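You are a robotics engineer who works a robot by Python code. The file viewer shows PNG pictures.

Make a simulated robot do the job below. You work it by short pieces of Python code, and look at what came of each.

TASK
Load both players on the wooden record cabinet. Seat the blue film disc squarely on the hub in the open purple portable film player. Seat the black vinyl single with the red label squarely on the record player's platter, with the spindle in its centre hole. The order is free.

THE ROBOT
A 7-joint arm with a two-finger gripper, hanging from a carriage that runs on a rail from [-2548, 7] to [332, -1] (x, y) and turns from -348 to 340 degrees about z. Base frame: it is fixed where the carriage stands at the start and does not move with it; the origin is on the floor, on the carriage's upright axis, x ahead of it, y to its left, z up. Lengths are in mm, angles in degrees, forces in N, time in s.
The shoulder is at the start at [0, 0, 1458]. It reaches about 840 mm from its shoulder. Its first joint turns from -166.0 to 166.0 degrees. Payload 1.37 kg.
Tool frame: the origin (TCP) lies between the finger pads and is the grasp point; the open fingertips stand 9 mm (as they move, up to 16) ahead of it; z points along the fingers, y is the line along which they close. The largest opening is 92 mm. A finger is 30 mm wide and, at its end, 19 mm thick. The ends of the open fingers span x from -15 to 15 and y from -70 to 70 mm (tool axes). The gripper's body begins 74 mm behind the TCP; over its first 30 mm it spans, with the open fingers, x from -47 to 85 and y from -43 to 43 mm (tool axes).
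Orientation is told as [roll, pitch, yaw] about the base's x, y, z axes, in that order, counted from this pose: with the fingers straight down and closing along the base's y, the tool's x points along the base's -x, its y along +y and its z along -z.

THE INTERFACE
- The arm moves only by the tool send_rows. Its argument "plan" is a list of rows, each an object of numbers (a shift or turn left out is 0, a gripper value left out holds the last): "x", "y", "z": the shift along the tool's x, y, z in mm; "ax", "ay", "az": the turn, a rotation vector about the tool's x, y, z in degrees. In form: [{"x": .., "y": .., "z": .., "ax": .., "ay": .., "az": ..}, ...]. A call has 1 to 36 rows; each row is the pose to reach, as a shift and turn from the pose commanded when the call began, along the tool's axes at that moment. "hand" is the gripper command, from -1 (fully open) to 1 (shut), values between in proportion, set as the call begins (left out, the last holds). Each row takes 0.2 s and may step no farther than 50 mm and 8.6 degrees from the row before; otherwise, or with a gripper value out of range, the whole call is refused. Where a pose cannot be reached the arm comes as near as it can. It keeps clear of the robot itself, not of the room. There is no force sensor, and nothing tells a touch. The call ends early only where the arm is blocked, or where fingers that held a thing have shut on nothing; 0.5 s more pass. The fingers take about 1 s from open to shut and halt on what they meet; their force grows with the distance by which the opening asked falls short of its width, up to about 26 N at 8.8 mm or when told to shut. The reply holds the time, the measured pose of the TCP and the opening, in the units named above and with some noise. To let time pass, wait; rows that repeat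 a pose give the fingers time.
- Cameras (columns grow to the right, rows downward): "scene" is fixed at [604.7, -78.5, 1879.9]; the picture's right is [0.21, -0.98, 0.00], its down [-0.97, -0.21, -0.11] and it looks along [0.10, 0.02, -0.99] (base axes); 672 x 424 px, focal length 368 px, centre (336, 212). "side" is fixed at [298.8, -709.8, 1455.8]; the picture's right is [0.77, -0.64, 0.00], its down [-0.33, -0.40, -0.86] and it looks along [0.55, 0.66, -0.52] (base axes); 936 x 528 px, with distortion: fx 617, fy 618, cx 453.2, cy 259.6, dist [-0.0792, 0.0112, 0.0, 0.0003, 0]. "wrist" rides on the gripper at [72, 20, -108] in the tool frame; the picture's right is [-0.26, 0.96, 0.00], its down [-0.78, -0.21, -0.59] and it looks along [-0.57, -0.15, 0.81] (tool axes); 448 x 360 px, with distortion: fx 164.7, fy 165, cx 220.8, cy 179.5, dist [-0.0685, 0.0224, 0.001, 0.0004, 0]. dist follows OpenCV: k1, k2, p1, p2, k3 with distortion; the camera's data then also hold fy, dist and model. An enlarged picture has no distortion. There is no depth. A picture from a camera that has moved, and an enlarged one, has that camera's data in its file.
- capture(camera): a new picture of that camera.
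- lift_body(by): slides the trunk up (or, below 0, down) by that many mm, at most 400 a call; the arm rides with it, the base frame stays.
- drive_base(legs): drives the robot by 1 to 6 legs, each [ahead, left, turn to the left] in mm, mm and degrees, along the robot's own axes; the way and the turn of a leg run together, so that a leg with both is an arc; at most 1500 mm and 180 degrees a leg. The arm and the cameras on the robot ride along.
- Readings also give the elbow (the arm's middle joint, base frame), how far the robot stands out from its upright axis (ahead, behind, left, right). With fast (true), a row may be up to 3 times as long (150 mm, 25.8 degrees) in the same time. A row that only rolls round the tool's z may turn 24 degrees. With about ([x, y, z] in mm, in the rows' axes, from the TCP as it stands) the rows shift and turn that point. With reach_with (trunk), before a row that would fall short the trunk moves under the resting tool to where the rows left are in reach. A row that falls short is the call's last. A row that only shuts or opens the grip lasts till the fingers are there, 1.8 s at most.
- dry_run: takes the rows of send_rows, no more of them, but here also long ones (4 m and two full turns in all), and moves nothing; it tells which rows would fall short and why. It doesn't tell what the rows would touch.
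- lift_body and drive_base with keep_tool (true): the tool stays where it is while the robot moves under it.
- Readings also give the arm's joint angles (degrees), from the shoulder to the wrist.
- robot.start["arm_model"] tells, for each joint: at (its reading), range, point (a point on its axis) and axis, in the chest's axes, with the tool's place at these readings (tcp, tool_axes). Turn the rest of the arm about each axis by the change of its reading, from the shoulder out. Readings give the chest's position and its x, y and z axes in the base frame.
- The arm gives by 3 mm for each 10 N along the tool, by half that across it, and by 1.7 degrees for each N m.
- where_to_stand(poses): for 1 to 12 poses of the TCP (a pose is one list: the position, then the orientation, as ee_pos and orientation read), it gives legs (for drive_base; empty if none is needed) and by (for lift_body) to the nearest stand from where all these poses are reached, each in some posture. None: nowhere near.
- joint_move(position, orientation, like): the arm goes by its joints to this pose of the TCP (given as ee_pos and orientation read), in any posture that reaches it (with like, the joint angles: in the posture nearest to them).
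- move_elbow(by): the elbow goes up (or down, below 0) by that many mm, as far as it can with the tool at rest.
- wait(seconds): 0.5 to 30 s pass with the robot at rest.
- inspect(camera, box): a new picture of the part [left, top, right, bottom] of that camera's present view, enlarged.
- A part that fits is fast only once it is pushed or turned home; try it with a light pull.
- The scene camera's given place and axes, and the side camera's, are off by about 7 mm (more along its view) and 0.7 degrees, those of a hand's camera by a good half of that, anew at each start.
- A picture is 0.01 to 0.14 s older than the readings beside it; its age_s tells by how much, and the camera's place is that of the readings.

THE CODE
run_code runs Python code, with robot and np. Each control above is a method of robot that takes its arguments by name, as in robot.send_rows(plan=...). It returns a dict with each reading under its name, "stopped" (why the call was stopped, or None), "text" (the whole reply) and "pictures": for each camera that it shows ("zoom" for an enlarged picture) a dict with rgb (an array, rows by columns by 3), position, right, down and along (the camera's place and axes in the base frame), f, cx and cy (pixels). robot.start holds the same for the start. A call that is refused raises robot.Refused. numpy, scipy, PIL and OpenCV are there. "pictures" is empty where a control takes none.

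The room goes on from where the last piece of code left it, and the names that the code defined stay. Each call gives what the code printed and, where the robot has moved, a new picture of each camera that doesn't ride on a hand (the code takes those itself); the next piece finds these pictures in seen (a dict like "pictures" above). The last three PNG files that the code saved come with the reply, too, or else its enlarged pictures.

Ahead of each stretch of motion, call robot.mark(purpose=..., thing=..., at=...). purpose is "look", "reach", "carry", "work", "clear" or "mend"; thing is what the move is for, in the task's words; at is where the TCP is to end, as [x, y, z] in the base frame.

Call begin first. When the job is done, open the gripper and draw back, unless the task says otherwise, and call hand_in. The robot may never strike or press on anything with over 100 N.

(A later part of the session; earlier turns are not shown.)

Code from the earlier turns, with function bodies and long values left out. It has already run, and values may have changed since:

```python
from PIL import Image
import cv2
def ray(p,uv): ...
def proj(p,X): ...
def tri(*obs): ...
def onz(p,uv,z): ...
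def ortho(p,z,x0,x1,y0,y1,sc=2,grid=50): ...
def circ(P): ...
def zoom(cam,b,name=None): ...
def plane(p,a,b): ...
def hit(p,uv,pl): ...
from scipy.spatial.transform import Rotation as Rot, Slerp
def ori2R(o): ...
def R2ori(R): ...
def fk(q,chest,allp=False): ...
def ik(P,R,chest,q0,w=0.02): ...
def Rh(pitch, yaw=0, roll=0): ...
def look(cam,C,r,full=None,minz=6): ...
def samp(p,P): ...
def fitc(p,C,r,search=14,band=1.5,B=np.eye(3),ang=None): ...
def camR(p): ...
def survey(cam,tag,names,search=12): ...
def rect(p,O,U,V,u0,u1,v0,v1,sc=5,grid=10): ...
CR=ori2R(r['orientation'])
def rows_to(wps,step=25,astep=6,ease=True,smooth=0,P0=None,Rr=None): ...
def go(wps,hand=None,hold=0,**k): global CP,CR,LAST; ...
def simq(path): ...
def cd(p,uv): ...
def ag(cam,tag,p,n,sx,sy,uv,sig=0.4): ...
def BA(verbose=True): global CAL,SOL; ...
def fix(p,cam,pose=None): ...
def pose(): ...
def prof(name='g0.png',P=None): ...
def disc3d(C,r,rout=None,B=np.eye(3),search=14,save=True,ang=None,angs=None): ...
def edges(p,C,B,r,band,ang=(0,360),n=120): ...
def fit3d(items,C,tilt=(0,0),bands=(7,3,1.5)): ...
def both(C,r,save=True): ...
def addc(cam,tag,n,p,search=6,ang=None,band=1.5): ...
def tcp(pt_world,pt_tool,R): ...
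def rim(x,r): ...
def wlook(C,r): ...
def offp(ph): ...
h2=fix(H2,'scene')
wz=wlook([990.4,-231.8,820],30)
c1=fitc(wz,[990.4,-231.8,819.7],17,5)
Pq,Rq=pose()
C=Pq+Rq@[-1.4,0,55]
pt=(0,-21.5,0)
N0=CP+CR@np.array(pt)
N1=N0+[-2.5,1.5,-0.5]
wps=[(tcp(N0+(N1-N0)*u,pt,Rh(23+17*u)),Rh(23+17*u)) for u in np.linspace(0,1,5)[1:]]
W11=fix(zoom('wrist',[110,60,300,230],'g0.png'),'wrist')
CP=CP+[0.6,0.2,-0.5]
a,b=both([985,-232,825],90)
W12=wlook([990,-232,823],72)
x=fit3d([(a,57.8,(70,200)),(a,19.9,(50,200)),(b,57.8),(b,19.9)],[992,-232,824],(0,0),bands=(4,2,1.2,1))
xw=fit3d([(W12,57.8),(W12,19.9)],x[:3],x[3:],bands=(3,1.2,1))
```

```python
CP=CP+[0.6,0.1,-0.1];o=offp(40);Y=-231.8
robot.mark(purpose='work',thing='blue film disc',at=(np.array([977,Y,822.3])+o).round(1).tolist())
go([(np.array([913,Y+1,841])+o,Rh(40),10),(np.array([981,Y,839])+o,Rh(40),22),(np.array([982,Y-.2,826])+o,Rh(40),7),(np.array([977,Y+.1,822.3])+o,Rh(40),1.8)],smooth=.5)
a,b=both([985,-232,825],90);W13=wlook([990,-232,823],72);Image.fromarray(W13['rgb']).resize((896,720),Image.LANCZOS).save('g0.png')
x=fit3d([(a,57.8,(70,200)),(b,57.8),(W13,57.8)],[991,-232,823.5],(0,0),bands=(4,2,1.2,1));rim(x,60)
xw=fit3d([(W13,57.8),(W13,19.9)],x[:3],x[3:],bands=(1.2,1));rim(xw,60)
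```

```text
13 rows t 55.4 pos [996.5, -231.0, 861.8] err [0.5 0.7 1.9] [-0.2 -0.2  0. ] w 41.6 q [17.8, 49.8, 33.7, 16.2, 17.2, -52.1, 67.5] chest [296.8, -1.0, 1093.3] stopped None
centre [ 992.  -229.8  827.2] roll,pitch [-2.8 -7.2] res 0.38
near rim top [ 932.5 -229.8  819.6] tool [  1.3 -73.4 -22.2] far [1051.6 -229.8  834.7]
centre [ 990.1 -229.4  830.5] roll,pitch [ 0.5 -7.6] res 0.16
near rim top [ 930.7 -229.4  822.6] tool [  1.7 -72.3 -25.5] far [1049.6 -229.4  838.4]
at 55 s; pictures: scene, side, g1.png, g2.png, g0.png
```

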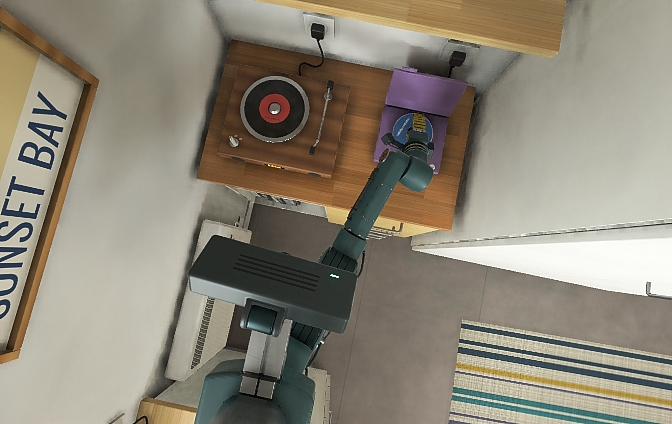

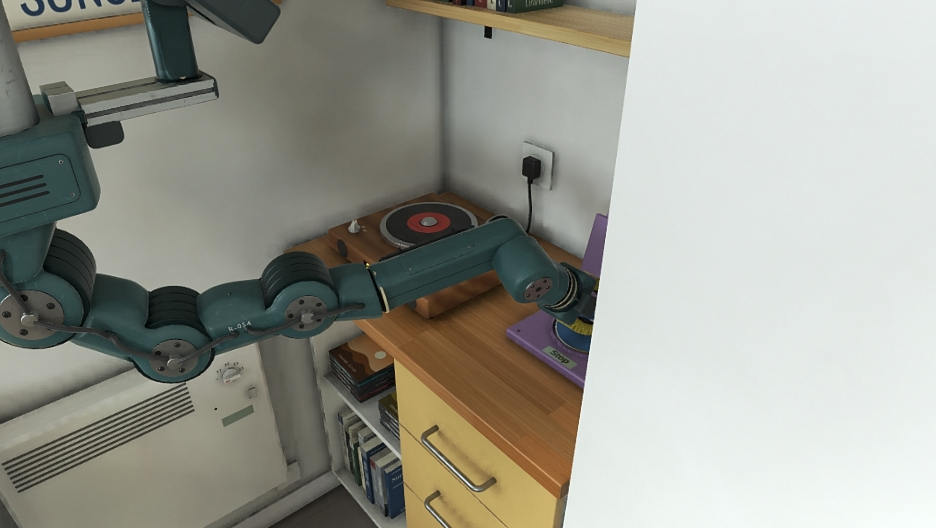

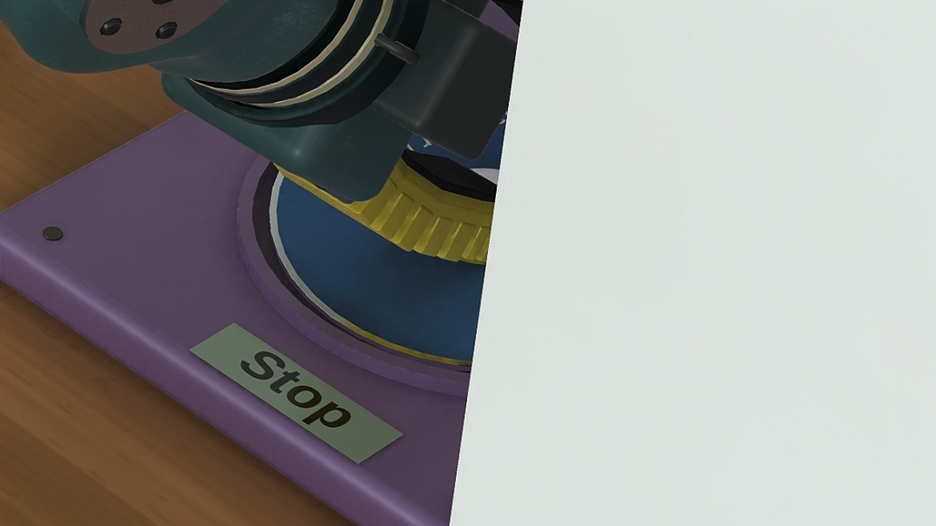

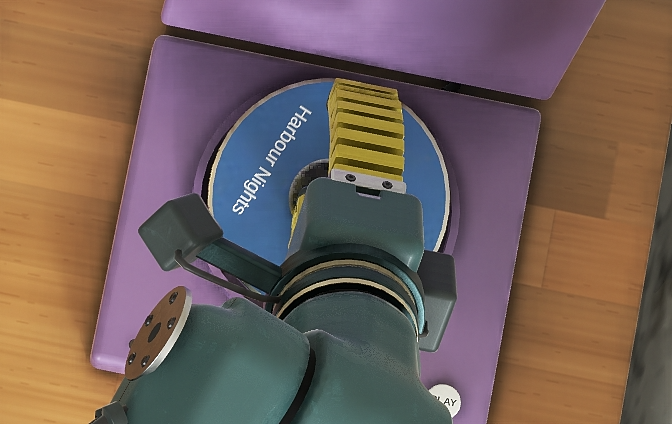

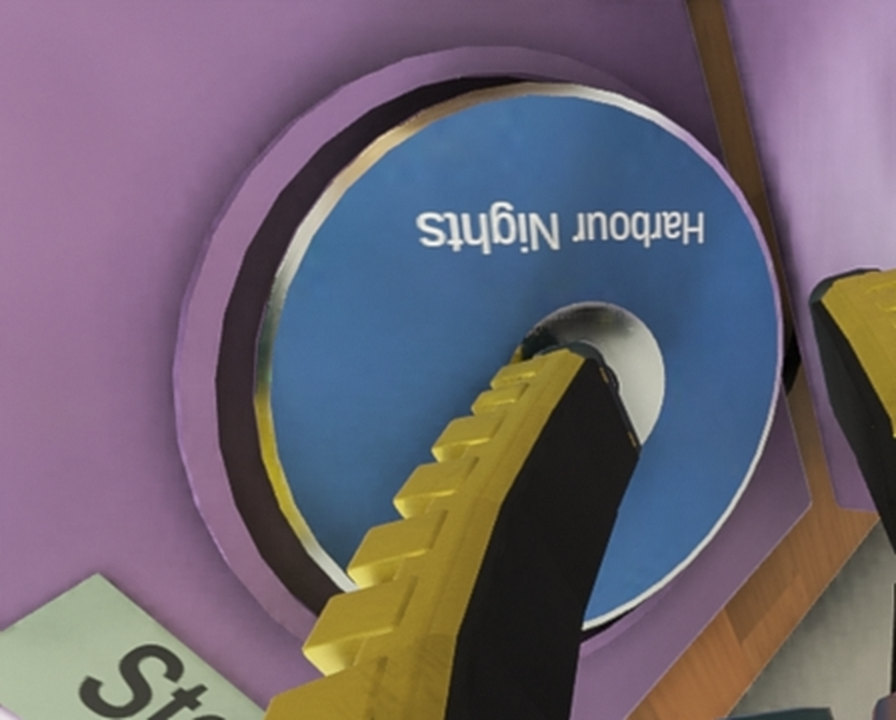

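```python
x1=fit3d([(a,57.8,(105,215)),(b,57.8,(15,100)),(b,57.8,(-100,-25)),(b,19.9,(20,100))],[992,-231.5,827],(0,-7),bands=(2,1.2,.8));rim(x1,60)
def wellfix(p):
    # shift wrist picture's pose so the well rim's top lands on its known place
    C=np.array([990.4,-231.8,823.3]);c,r,e=fitc(p,C,62.6,3,band=1.2,ang=(95,190));print('well by wrist',c.round(1),round(r,2),round(e,2));return c
wellfix(W13)
B=Rot.from_euler('xy',x1[3:],degrees=True).as_matrix()
print(fitc(W13,x1[:3],57.8,3,band=1,B=B),fitc(W13,x1[:3],19.9,3,band=1,B=B),fitc(b,x1[:3],57.8,1,band=1,B=B))
Image.fromarray(np.hstack([rect(p,x1[:3],-B[:,1],B[:,0],-72,72,-72,72,sc=4.5) for p in (b,W13)])).save('o.png')
```

```text
centre [ 990.4 -231.1  831.1] roll,pitch [  0.2 -11.7] res 0.14
near rim top [ 931.6 -231.1  818.9] tool [  0.  -74.5 -22.4] far [1049.2 -231.1  843.2]
well by wrist [ 989.7 -230.7  823.3] 61.82 0.05
(array([ 990.65995202, -229.59941975,  831.140622  ]), np.float64(57.986386975125576), 0.24650190989207132) (array([ 990.10369928, -228.44985057,  831.02993447]), np.float64(18.800119995928018), 0.22241671382696282) (array([ 990.32932693, -231.1096047 ,  831.06643911]), np.float64(57.85920927599265), 0.14693599882779296)
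at 55 s; pictures: o.png
```

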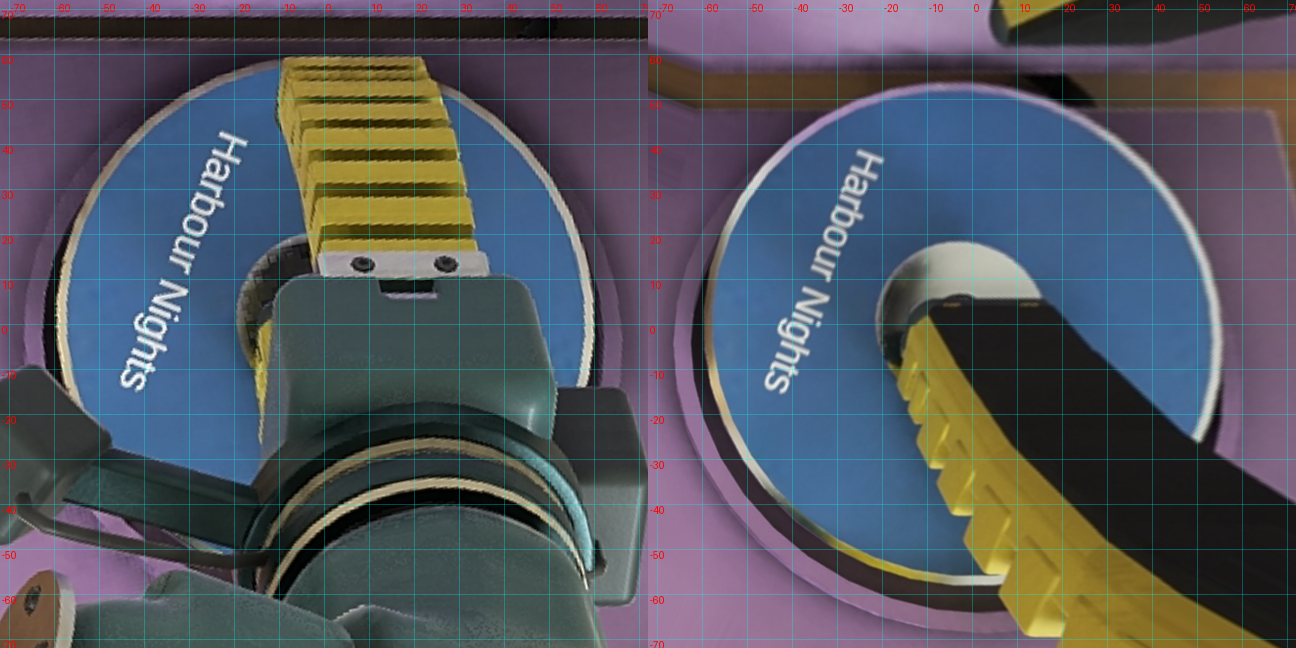

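```python
B=Rot.from_euler('xy',[0,-6.5],degrees=True).as_matrix();print('before',fitc(b,[992,-231.8,827],57.8,2,band=1,B=B))
robot.mark(purpose='work',thing='blue film disc',at=(CP+[-2.2,0,-0.6]).round(1).tolist())
go([(CP+[-2.2,0,-0.6],Rh(40))],step=1.2,ease=False)
def dvdstate(z0=823,p0=0):
    global a,b,W13
    a,b=both([985,-232,825],90);W13=wlook([990,-232,823],72);Image.fromarray(W13['rgb']).resize((896,720),Image.LANCZOS).save('g0.png')
    for z,p in [(827,-6.5),(824,-3),(822.4,0)]:
        B=Rot.from_euler('xy',[0,p],degrees=True).as_matrix()
        print(z,p,[(c.round(1).tolist(),round(float(r),2),round(e,2)) for c,r,e in [fitc(q,[991,-231.8,z],57.8,4,band=1,B=B) for q in (b,a,W13)]])
    wellfix(W13)
dvdstate()
```

```text
before (array([ 993.38516485, -232.02754546,  827.1578196 ]), np.float64(57.74115778799355), 0.11369025509395314)
2 rows t 56.0 pos [996.6, -231.4, 862.3] err [2.8 0.3 3. ] [-0.1 -0.3  0. ] w 41.1 q [17.9, 49.0, 34.4, 16.5, 17.3, -52.3, 67.5] chest [297.0, -0.9, 1093.3] stopped None
827 -6.5 [([993.5, -230.9, 827.3], 58.72, 0.24), ([990.3, -232.1, 826.9], 58.06, 0.35), ([994.3, -231.6, 827.4], 57.75, 0.13)]
824 -3 [([995.6, -232.7, 824.2], 57.73, 0.21), ([989.8, -232.2, 823.9], 57.76, 0.37), ([993.0, -230.8, 824.1], 58.35, 0.26)]
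822.4 0 [([996.4, -232.9, 822.4], 58.02, 0.34), ([990.7, -231.5, 822.4], 58.04, 0.43), ([993.0, -230.7, 822.4], 58.28, 0.29)]
well by wrist [ 991.5 -231.4  823.3] 62.36 0.05
at 56 s; pictures: scene, side, g1.png, g2.png, g0.png
```

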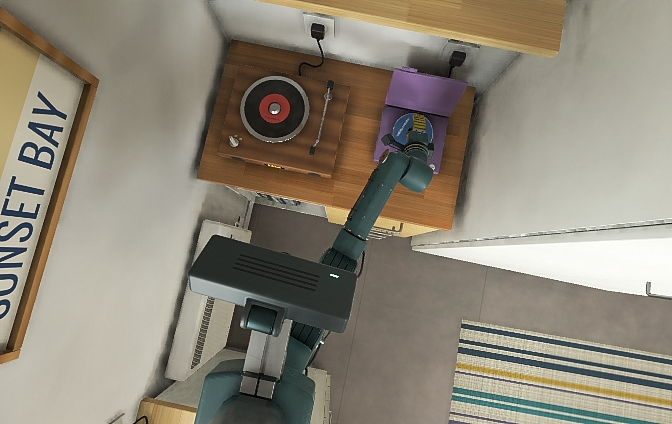

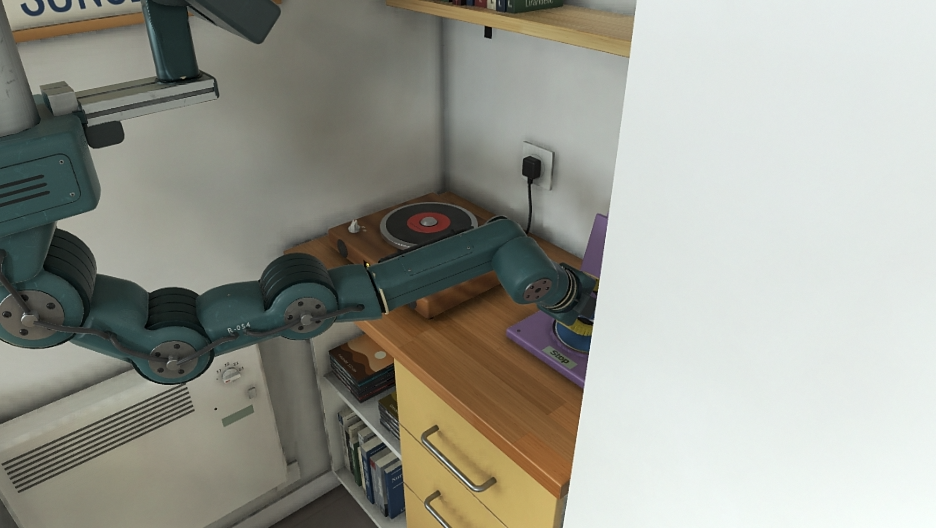

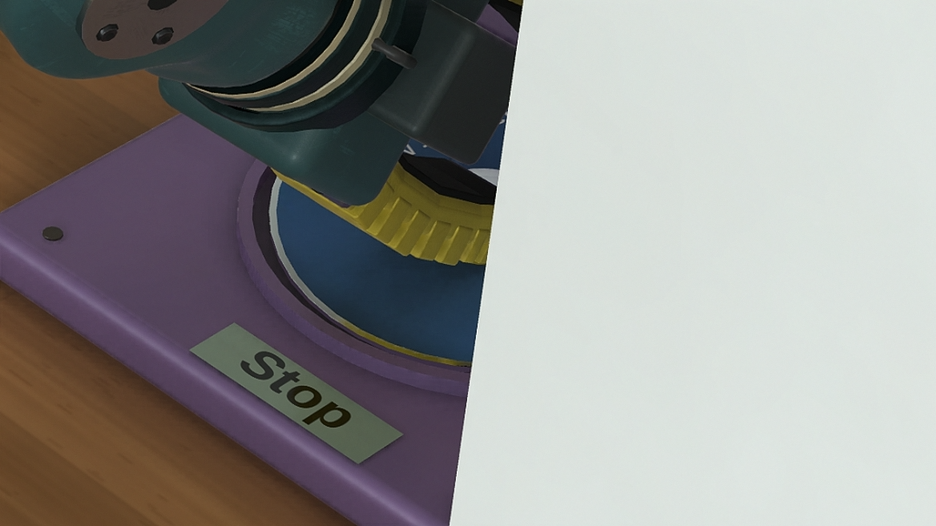

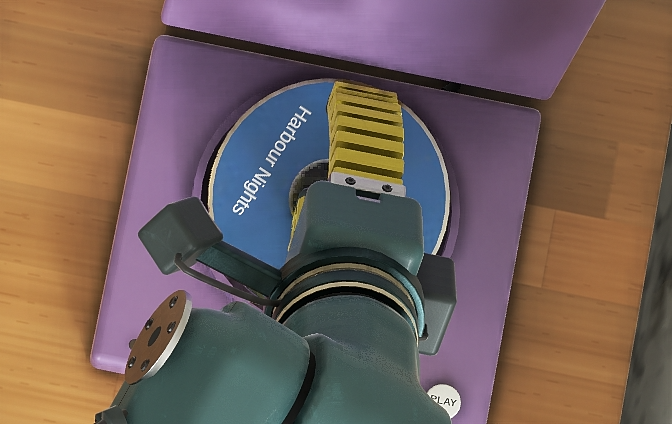

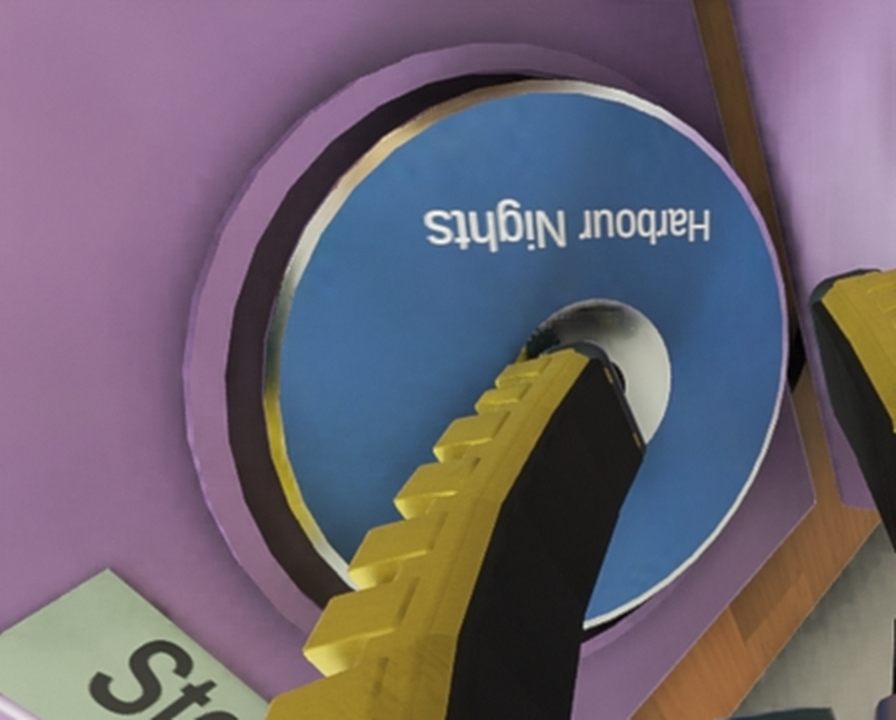

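```python
bprev=b
robot.mark(purpose='work',thing='blue film disc',at=(CP+[-3.5,0,0]).round(1).tolist())
go([(CP+[-3.5,0,0],Rh(40))],step=1.8,ease=False)
dvdstate()
def shift(p,q,box):
    l,t_,r_,b_=box;A=cv2.cvtColor(p['rgb'][t_:b_,l:r_],cv2.COLOR_RGB2GRAY).astype(np.float32);Bq=cv2.cvtColor(q['rgb'][t_:b_,l:r_],cv2.COLOR_RGB2GRAY).astype(np.float32)
    return np.round(np.array(cv2.phaseCorrelate(A,Bq,cv2.createHanningWindow(A.shape[::-1],cv2.CV_32F))[0])*1100/p['f'],2)
print('text shift mm',shift(bprev,b,(228,140,292,220)),'hand',shift(bprev,b,(325,160,415,210)),'led',shift(bprev,b,(400,370,480,424)))
```

```text
2 rows t 56.8 pos [991.6, -232.1, 861.8] err [ 1.3 -0.4  2.5] [-0.1 -0.3  0. ] w 41.5 q [18.0, 47.0, 36.5, 17.1, 17.2, -53.0, 67.6] chest [296.8, -0.9, 1093.3] stopped None
827 -6.5 [([994.4, -232.1, 827.4], 58.3, 0.32), ([989.9, -232.3, 826.9], 58.04, 0.31), ([993.1, -232.4, 827.2], 57.78, 0.15)]
824 -3 [([995.2, -233.0, 824.2], 57.67, 0.19), ([989.1, -232.7, 823.9], 57.46, 0.42), ([992.3, -231.8, 824.1], 58.83, 0.26)]
822.4 0 [([996.4, -233.3, 822.4], 57.91, 0.29), ([990.2, -231.4, 822.4], 57.83, 0.48), ([988.8, -228.5, 822.4], 58.32, 0.45)]
well by wrist [ 990.8 -231.9  823.3] 62.28 0.05
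text shift mm [0.05 0.52] hand [-1.07  4.68] led [-0.13  0.  ]
at 57 s; pictures: scene, side, g1.png, g2.png, g0.png
```

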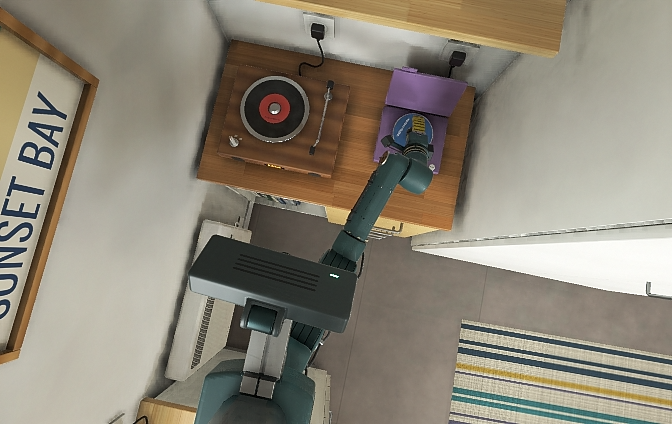

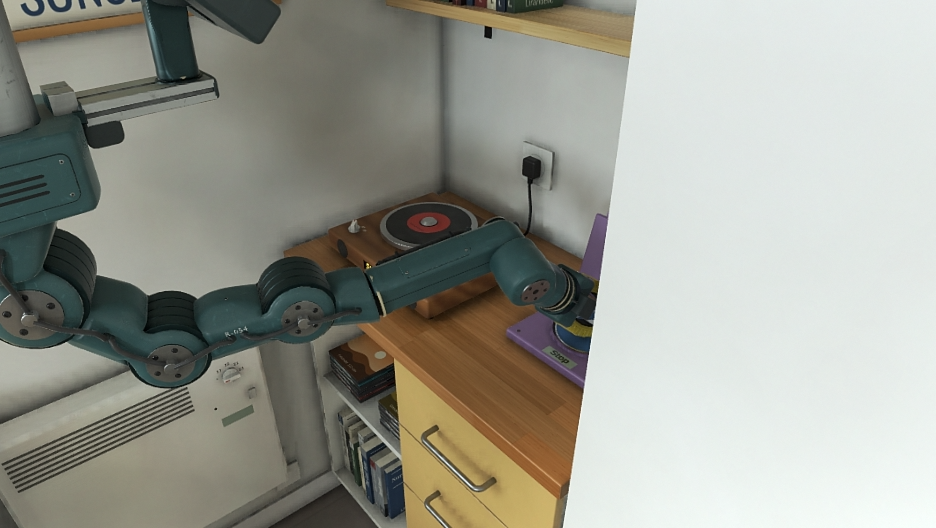

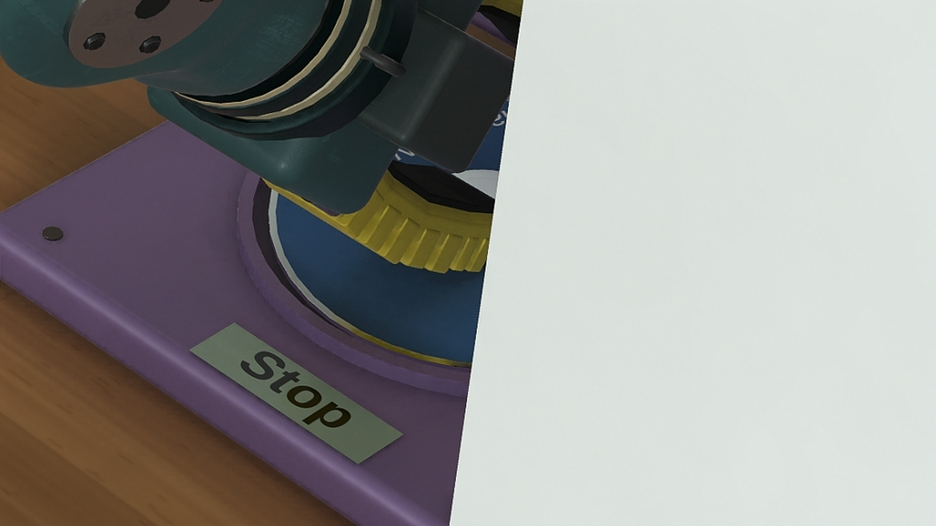

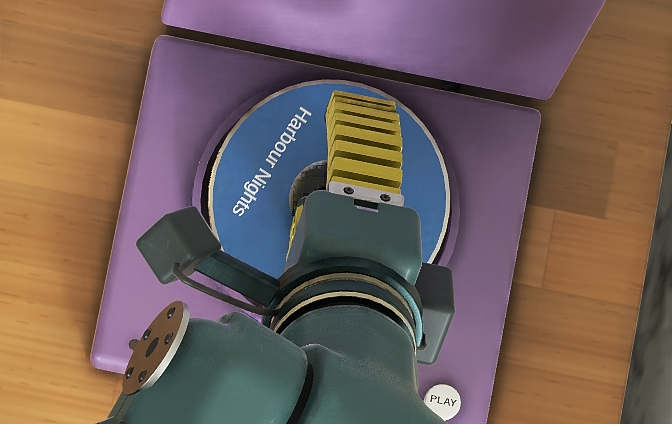

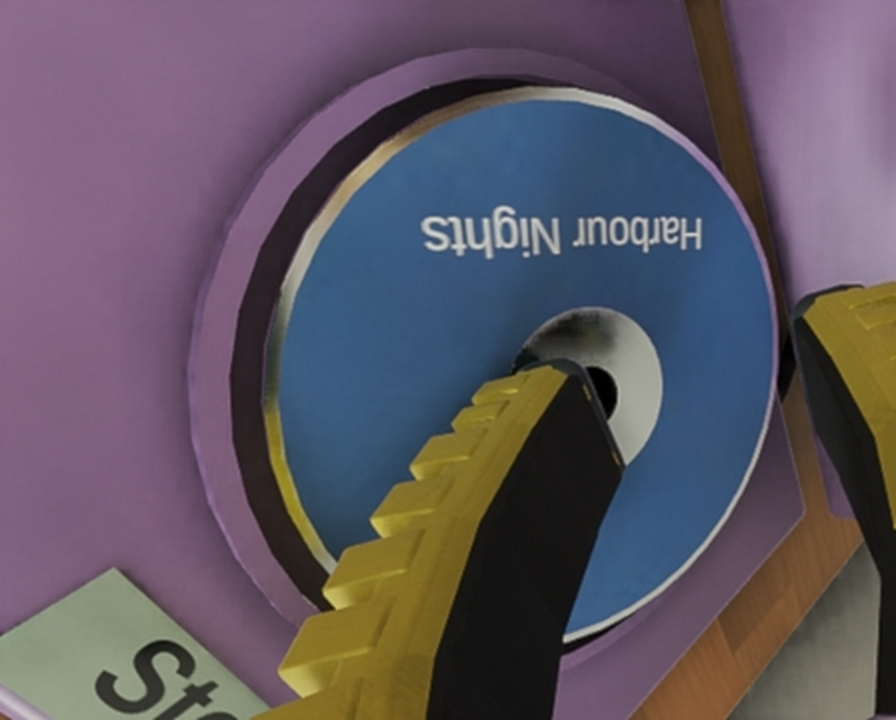

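```python
bprev=b
robot.mark(purpose='work',thing='blue film disc',at=(CP+[-14,0.3,-2]).round(1).tolist())
go([(CP+[-14,0.3,-2],Rh(40))],step=1.5,ease=False)
dvdstate()
print('text shift mm',shift(bprev,b,(228,140,292,220)),'play',shift(bprev,b,(400,370,480,424)))
```

```text
10 rows t 59.0 pos [976.9, -232.0, 858.2] err [ 0.6 -0.6  0.9] [-0.1 -0.2  0. ] w 41.5 q [18.5, 40.4, 42.6, 19.6, 17.1, -55.2, 67.8] chest [296.6, -0.9, 1093.3] stopped None
827 -6.5 [([989.3, -231.5, 826.8], 58.47, 0.17), ([989.7, -228.5, 826.8], 57.76, 0.61), ([986.5, -231.0, 826.5], 57.84, 0.3)]
824 -3 [([991.6, -232.4, 824.0], 58.52, 0.25), ([989.6, -233.7, 823.9], 57.87, 0.51), ([990.3, -231.3, 824.0], 58.19, 0.26)]
822.4 0 [([993.0, -232.5, 822.4], 58.57, 0.38), ([988.3, -234.1, 822.4], 57.84, 0.39), ([994.9, -234.2, 822.4], 57.22, 0.25)]
well by wrist [ 990.5 -231.6  823.3] 62.16 0.05
text shift mm [-0.57  4.09] play [0.3  0.05]
at 59 s; pictures: scene, side, g1.png, g2.png, g0.png
```

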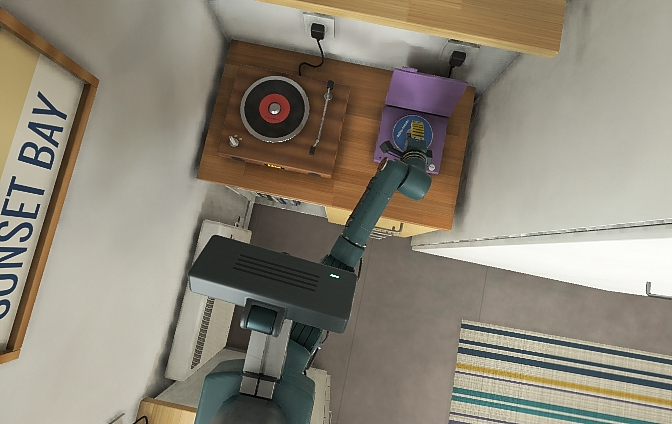

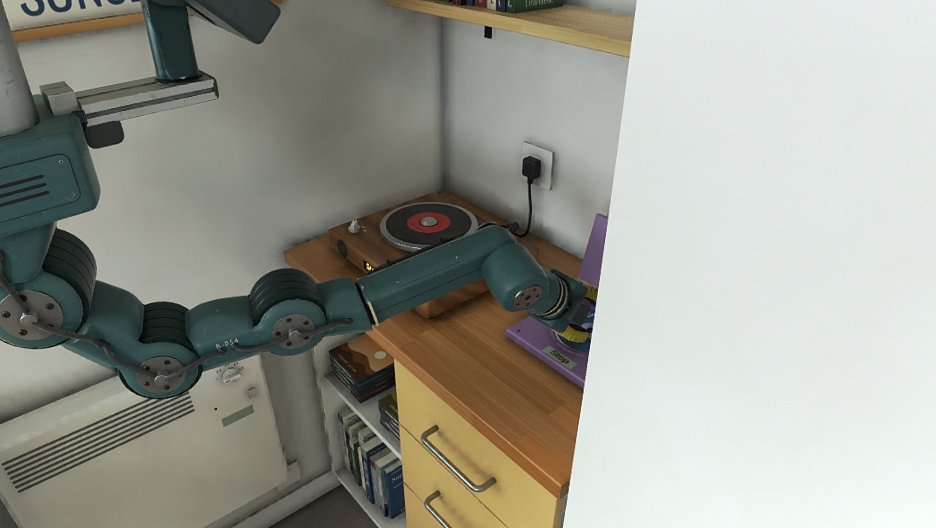

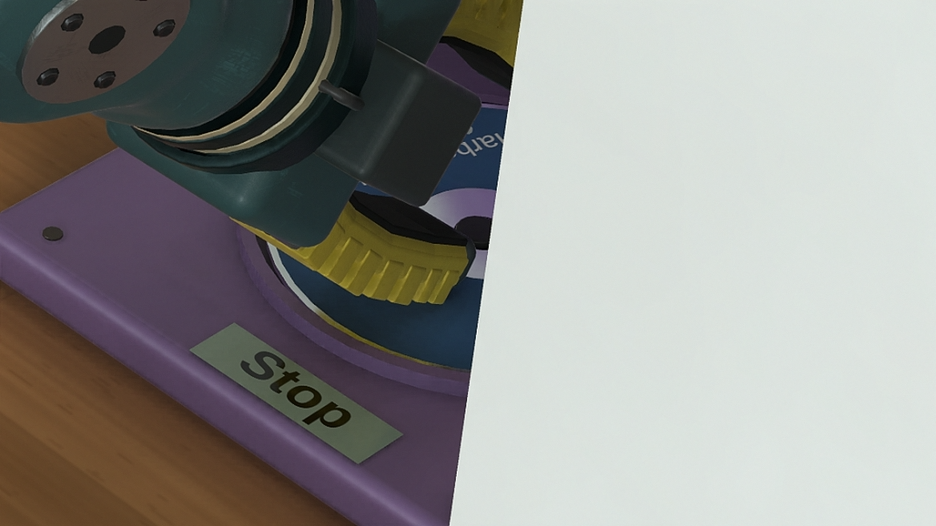

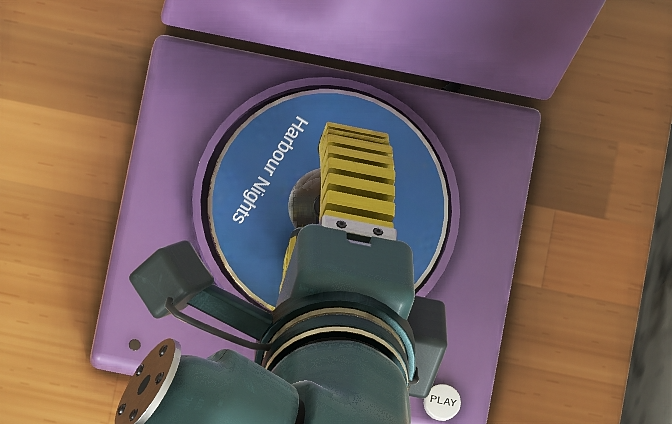

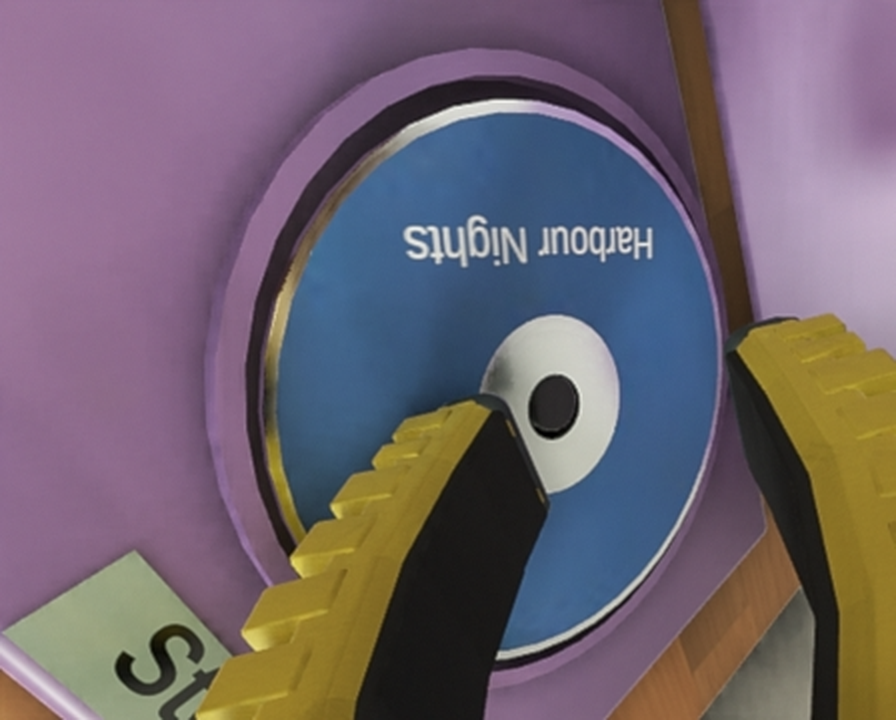

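```python
robot.mark(purpose='work',thing='blue film disc',at=(np.array([977.5,Y,820])+o).round(1).tolist())
go([(CP+[0,0,9],Rh(40),5),(np.array([977.5,Y,830])+o,Rh(40),10)],smooth=.6)
dvdstate()
x=fit3d([(a,57.8,(105,215)),(b,57.8),(W13,57.8),(W13,19.9)],[990.4,-231.8,822.4],(0,0),bands=(1.5,1.2,1));rim(x,60)
```

```text
5 rows t 60.6 pos [996.2, -231.3, 866.8] err [-0.3  0.5 -0.8] [-0.1 -0.1  0.1] w 42.1 q [17.8, 49.8, 34.2, 16.4, 17.1, -53.0, 67.7] chest [296.3, -0.9, 1093.2] stopped None
827 -6.5 [([988.3, -231.0, 826.7], 58.36, 0.32), ([989.5, -230.7, 826.8], 57.6, 0.43), ([989.3, -230.2, 826.8], 57.56, 0.34)]
824 -3 [([989.7, -231.5, 823.9], 58.62, 0.19), ([989.5, -230.2, 823.9], 57.31, 0.42), ([989.2, -230.2, 823.9], 57.45, 0.34)]
822.4 0 [([991.3, -231.9, 822.4], 58.57, 0.21), ([988.1, -232.0, 822.4], 57.67, 0.4), ([992.1, -231.3, 822.4], 58.21, 0.24)]
well by wrist [ 990.8 -230.8  823.3] 61.92 0.05
centre [ 989.4 -231.1  824.4] roll,pitch [ 1.8 -1.4] res 0.4
near rim top [ 929.4 -231.1  823. ] tool [  0.4 -76.5 -23.1] far [1049.4 -231.1  825.9]
at 61 s; pictures: scene, side, g1.png, g2.png, g0.png
```

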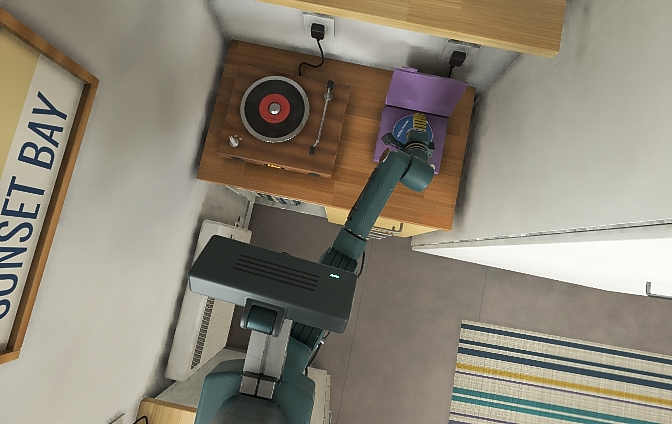

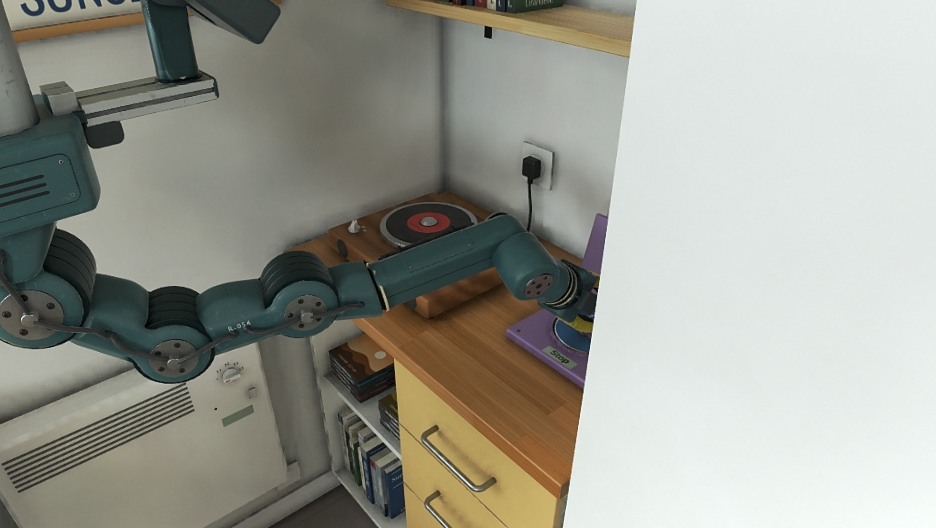

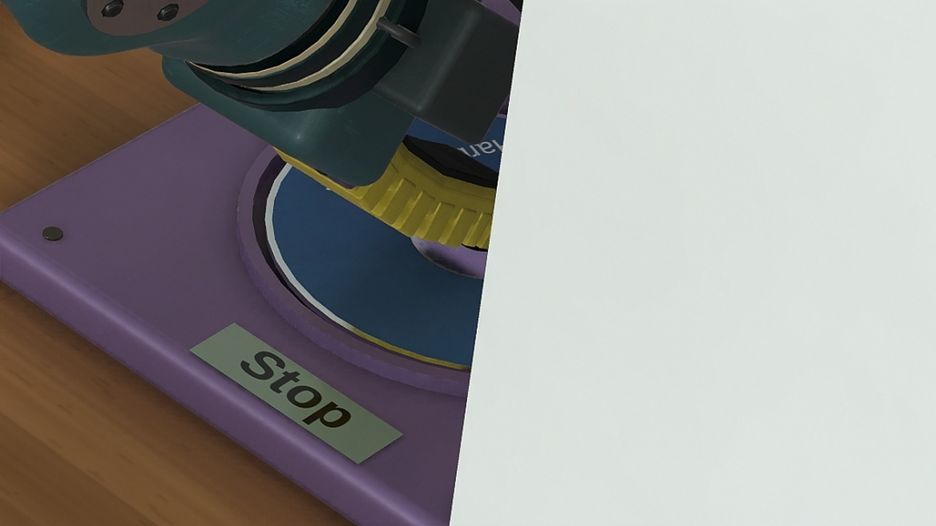

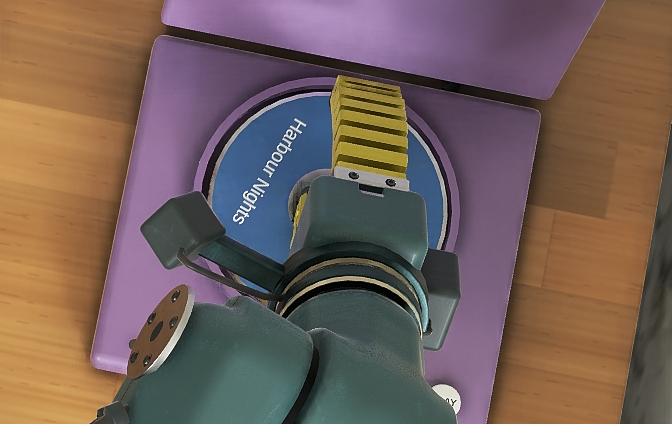

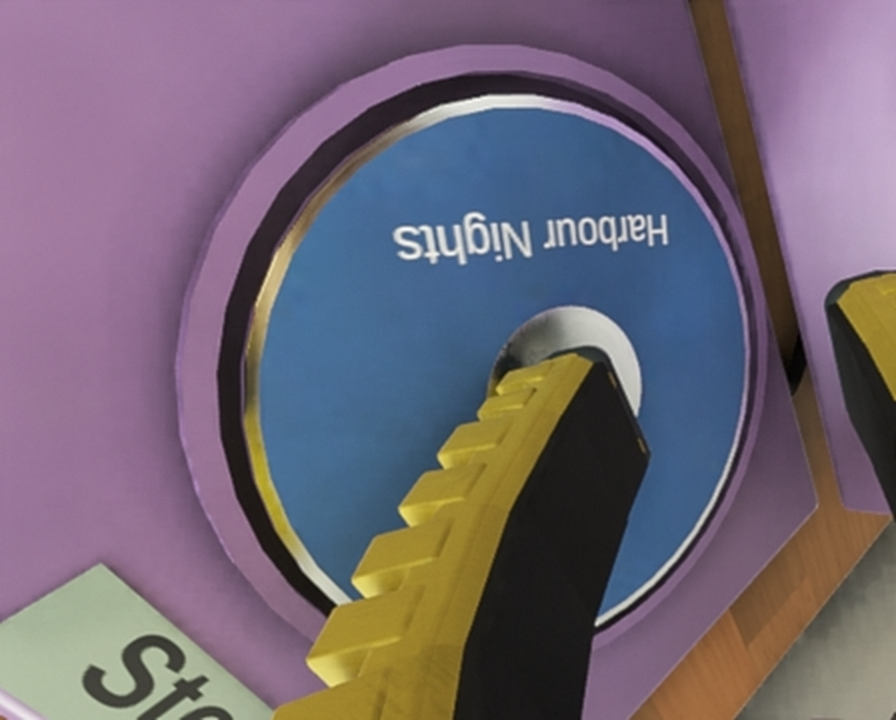

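```python
def blue(p):
    f=p['rgb'].astype(np.float32);m=np.clip((f[...,1]-f[...,0])/(f[...,1]+8)/0.3,0,1)*255
    q=dict(p);q['rgb']=np.repeat(m[...,None],3,2).astype(np.uint8);return q
def dvdfit():
    x=fit3d([(blue(a),57.8,(105,215)),(blue(b),57.8),(blue(W13),57.8)],[990.4,-231.8,822.4],(0,0),bands=(3,1.5,1))
    xw=fit3d([(blue(W13),57.8)],x[:3],x[3:],bands=(2,1));return x,xw
dvdfit()
go([(np.array([977.5,Y,819.2])+o,Rh(40))],step=3.5,hold=1)
bprev=b;a,b=both([985,-232,825],90);W13=wlook([990,-232,823],72);Image.fromarray(W13['rgb']).resize((896,720),Image.LANCZOS).save('g0.png')
dvdfit();print('text shift mm',shift(bprev,b,(228,140,292,220)))
```

```text
centre [ 990.8 -232.8  821.7] roll,pitch [0.2 0.3] res 0.12
centre [ 991.7 -232.8  820.5] roll,pitch [-0.1  0. ] res 0.1
5 rows t 61.6 pos [997.3, -231.6, 859.3] err [0.8 0.2 2.5] [-0.  -0.2  0. ] w 41.4 q [17.8, 49.7, 33.3, 16.5, 17.2, -51.9, 67.4] chest [296.4, -0.9, 1093.3] stopped None
centre [ 990.4 -233.   822.5] roll,pitch [ 0.7 -0.2] res 0.17
centre [ 992.2 -233.3  821.1] roll,pitch [0.  0.1] res 0.08
text shift mm [ 0.   -0.01]
at 62 s; pictures: scene, side, g1.png, g2.png, g0.png
```

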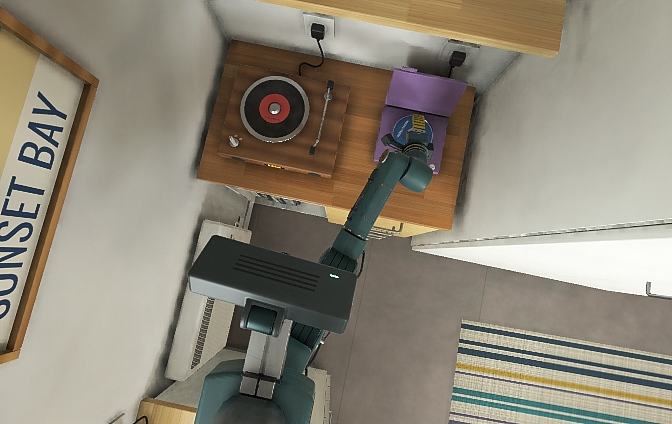

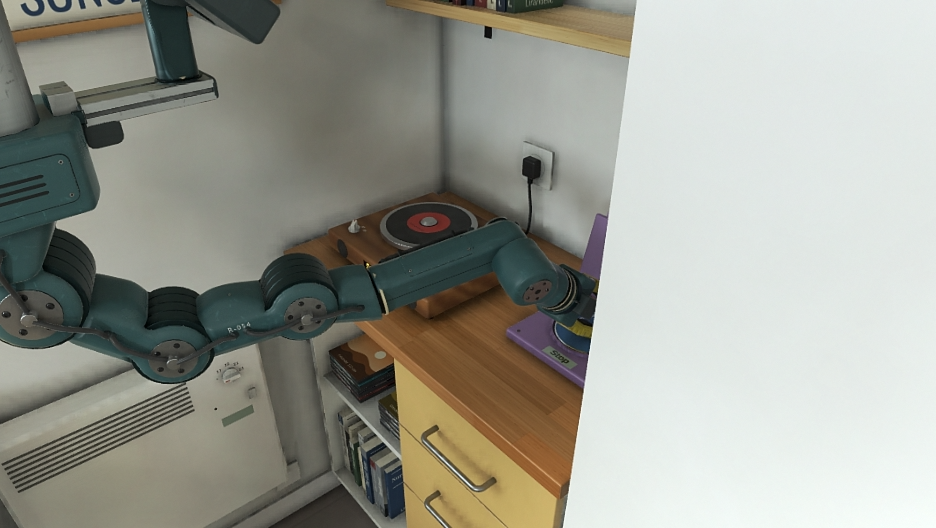

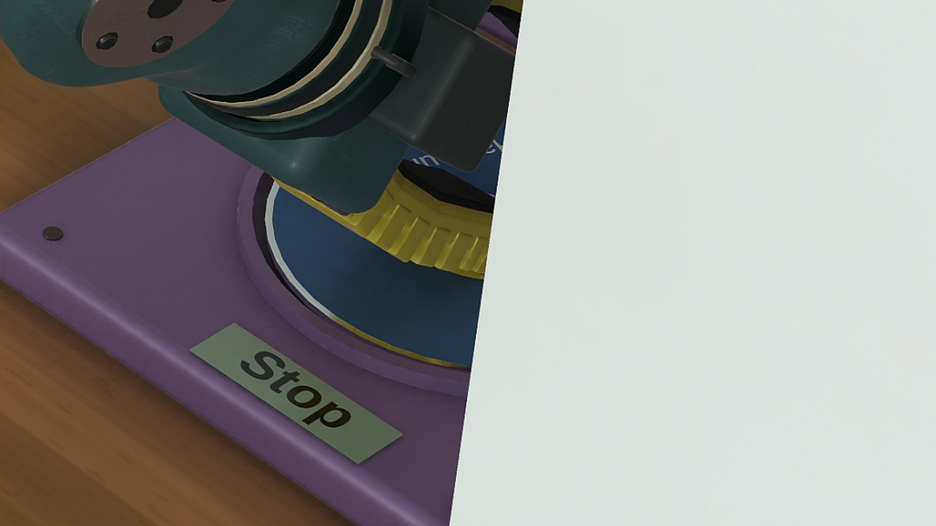

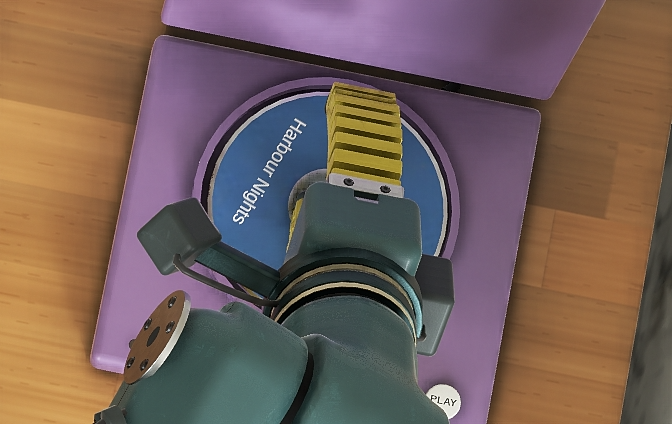

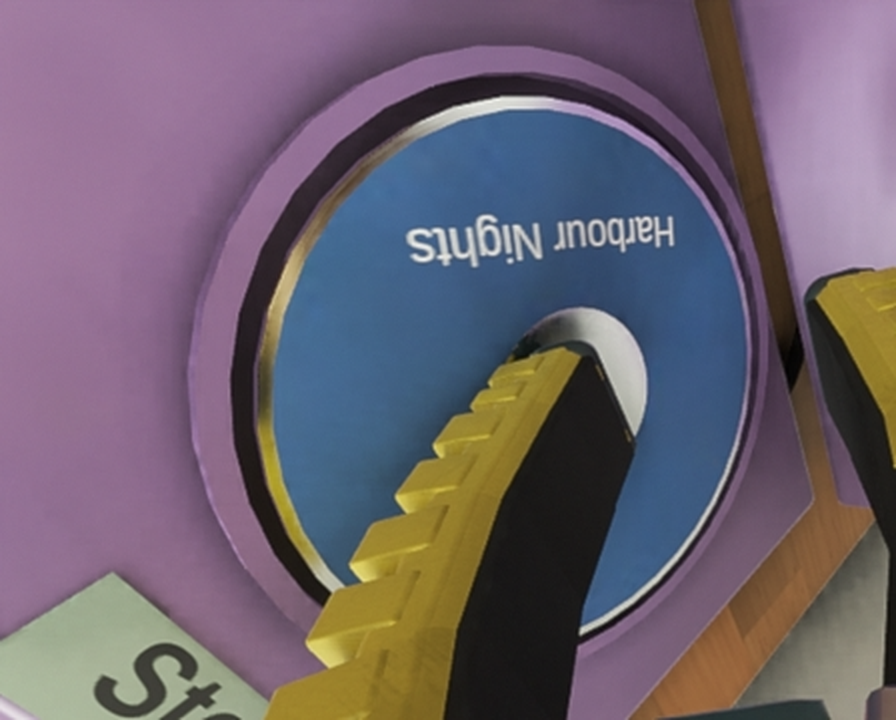

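```python
robot.mark(purpose='clear',thing='blue film disc',at=[770,-190,990])
go([(CP+[-2,0,18],Rh(40),8),((950,-228,912),Rh(40),20)],smooth=.6)
Wh=wlook([990,-232,823],25);W13=wlook([990,-232,823],72)
a,b=both([985,-232,825],90,False);x,xw=dvdfit()
assert abs(x[3])<1.5 and abs(x[4])<1.5
go([((770,-190,990),Rh(40))],hand=-1,step=32)
a,b=both([985,-232,825],90,False)
x=fit3d([(blue(a),57.8,(60,215)),(blue(b),57.8),(a,19.9,(60,200)),(b,19.9)],[990.4,-231.8,822],(0,0),bands=(2,1.2,1))
a2,b2=both([971,178,866],125,False)
x2=fit3d([(a2,44),(b2,44)],[971,177.5,866],(0,0),bands=(2,1.2,1))
print('led',fitc(fix(look('scene',[903,-152,818],30),'scene'),[903.3,-151.8,818.2],3,6))
Image.fromarray(np.hstack([Wh['rgb'][:356],W13['rgb'][:356]])).save('g0.png')
Image.fromarray(np.vstack([a['rgb'],a2['rgb']])).save('g1.png');Image.fromarray(np.hstack([b['rgb'],b2['rgb']])).save('g2.png')
```

```text
7 rows t 63.5 pos [949.1, -227.7, 912.7] err [-0.9  0.3  0.7] [-0.1 -0.2  0. ] w 42.0 q [18.9, 32.6, 55.6, 24.8, 15.8, -65.2, 70.7] chest [296.6, -0.9, 1093.3] stopped None
centre [ 990.6 -233.   821.5] roll,pitch [0.1 0.6] res 0.1
centre [ 991.2 -233.1  820.3] roll,pitch [-0.1  0. ] res 0.09
8 rows t 65.5 pos [769.4, -188.9, 990.3] err [-0.6  1.1  0.3] [-0.3 -0.3  0. ] w 92.0 q [22.6, -13.5, 91.7, 61.9, 17.0, -91.9, 75.6] chest [296.5, -1.0, 1093.2] stopped None
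centre [ 990.6 -232.9  822.1] roll,pitch [ 0.1 -0. ] res 0.1
centre [971.1 177.2 866.1] roll,pitch [-0.1  0.1] res 0.1
led (array([ 903.2544258 , -151.94715618,  818.2       ]), np.float64(2.902185086841583), 0.06368568001491459)
at 65 s; pictures: scene, side, g0.png, g1.png, g2.png
```

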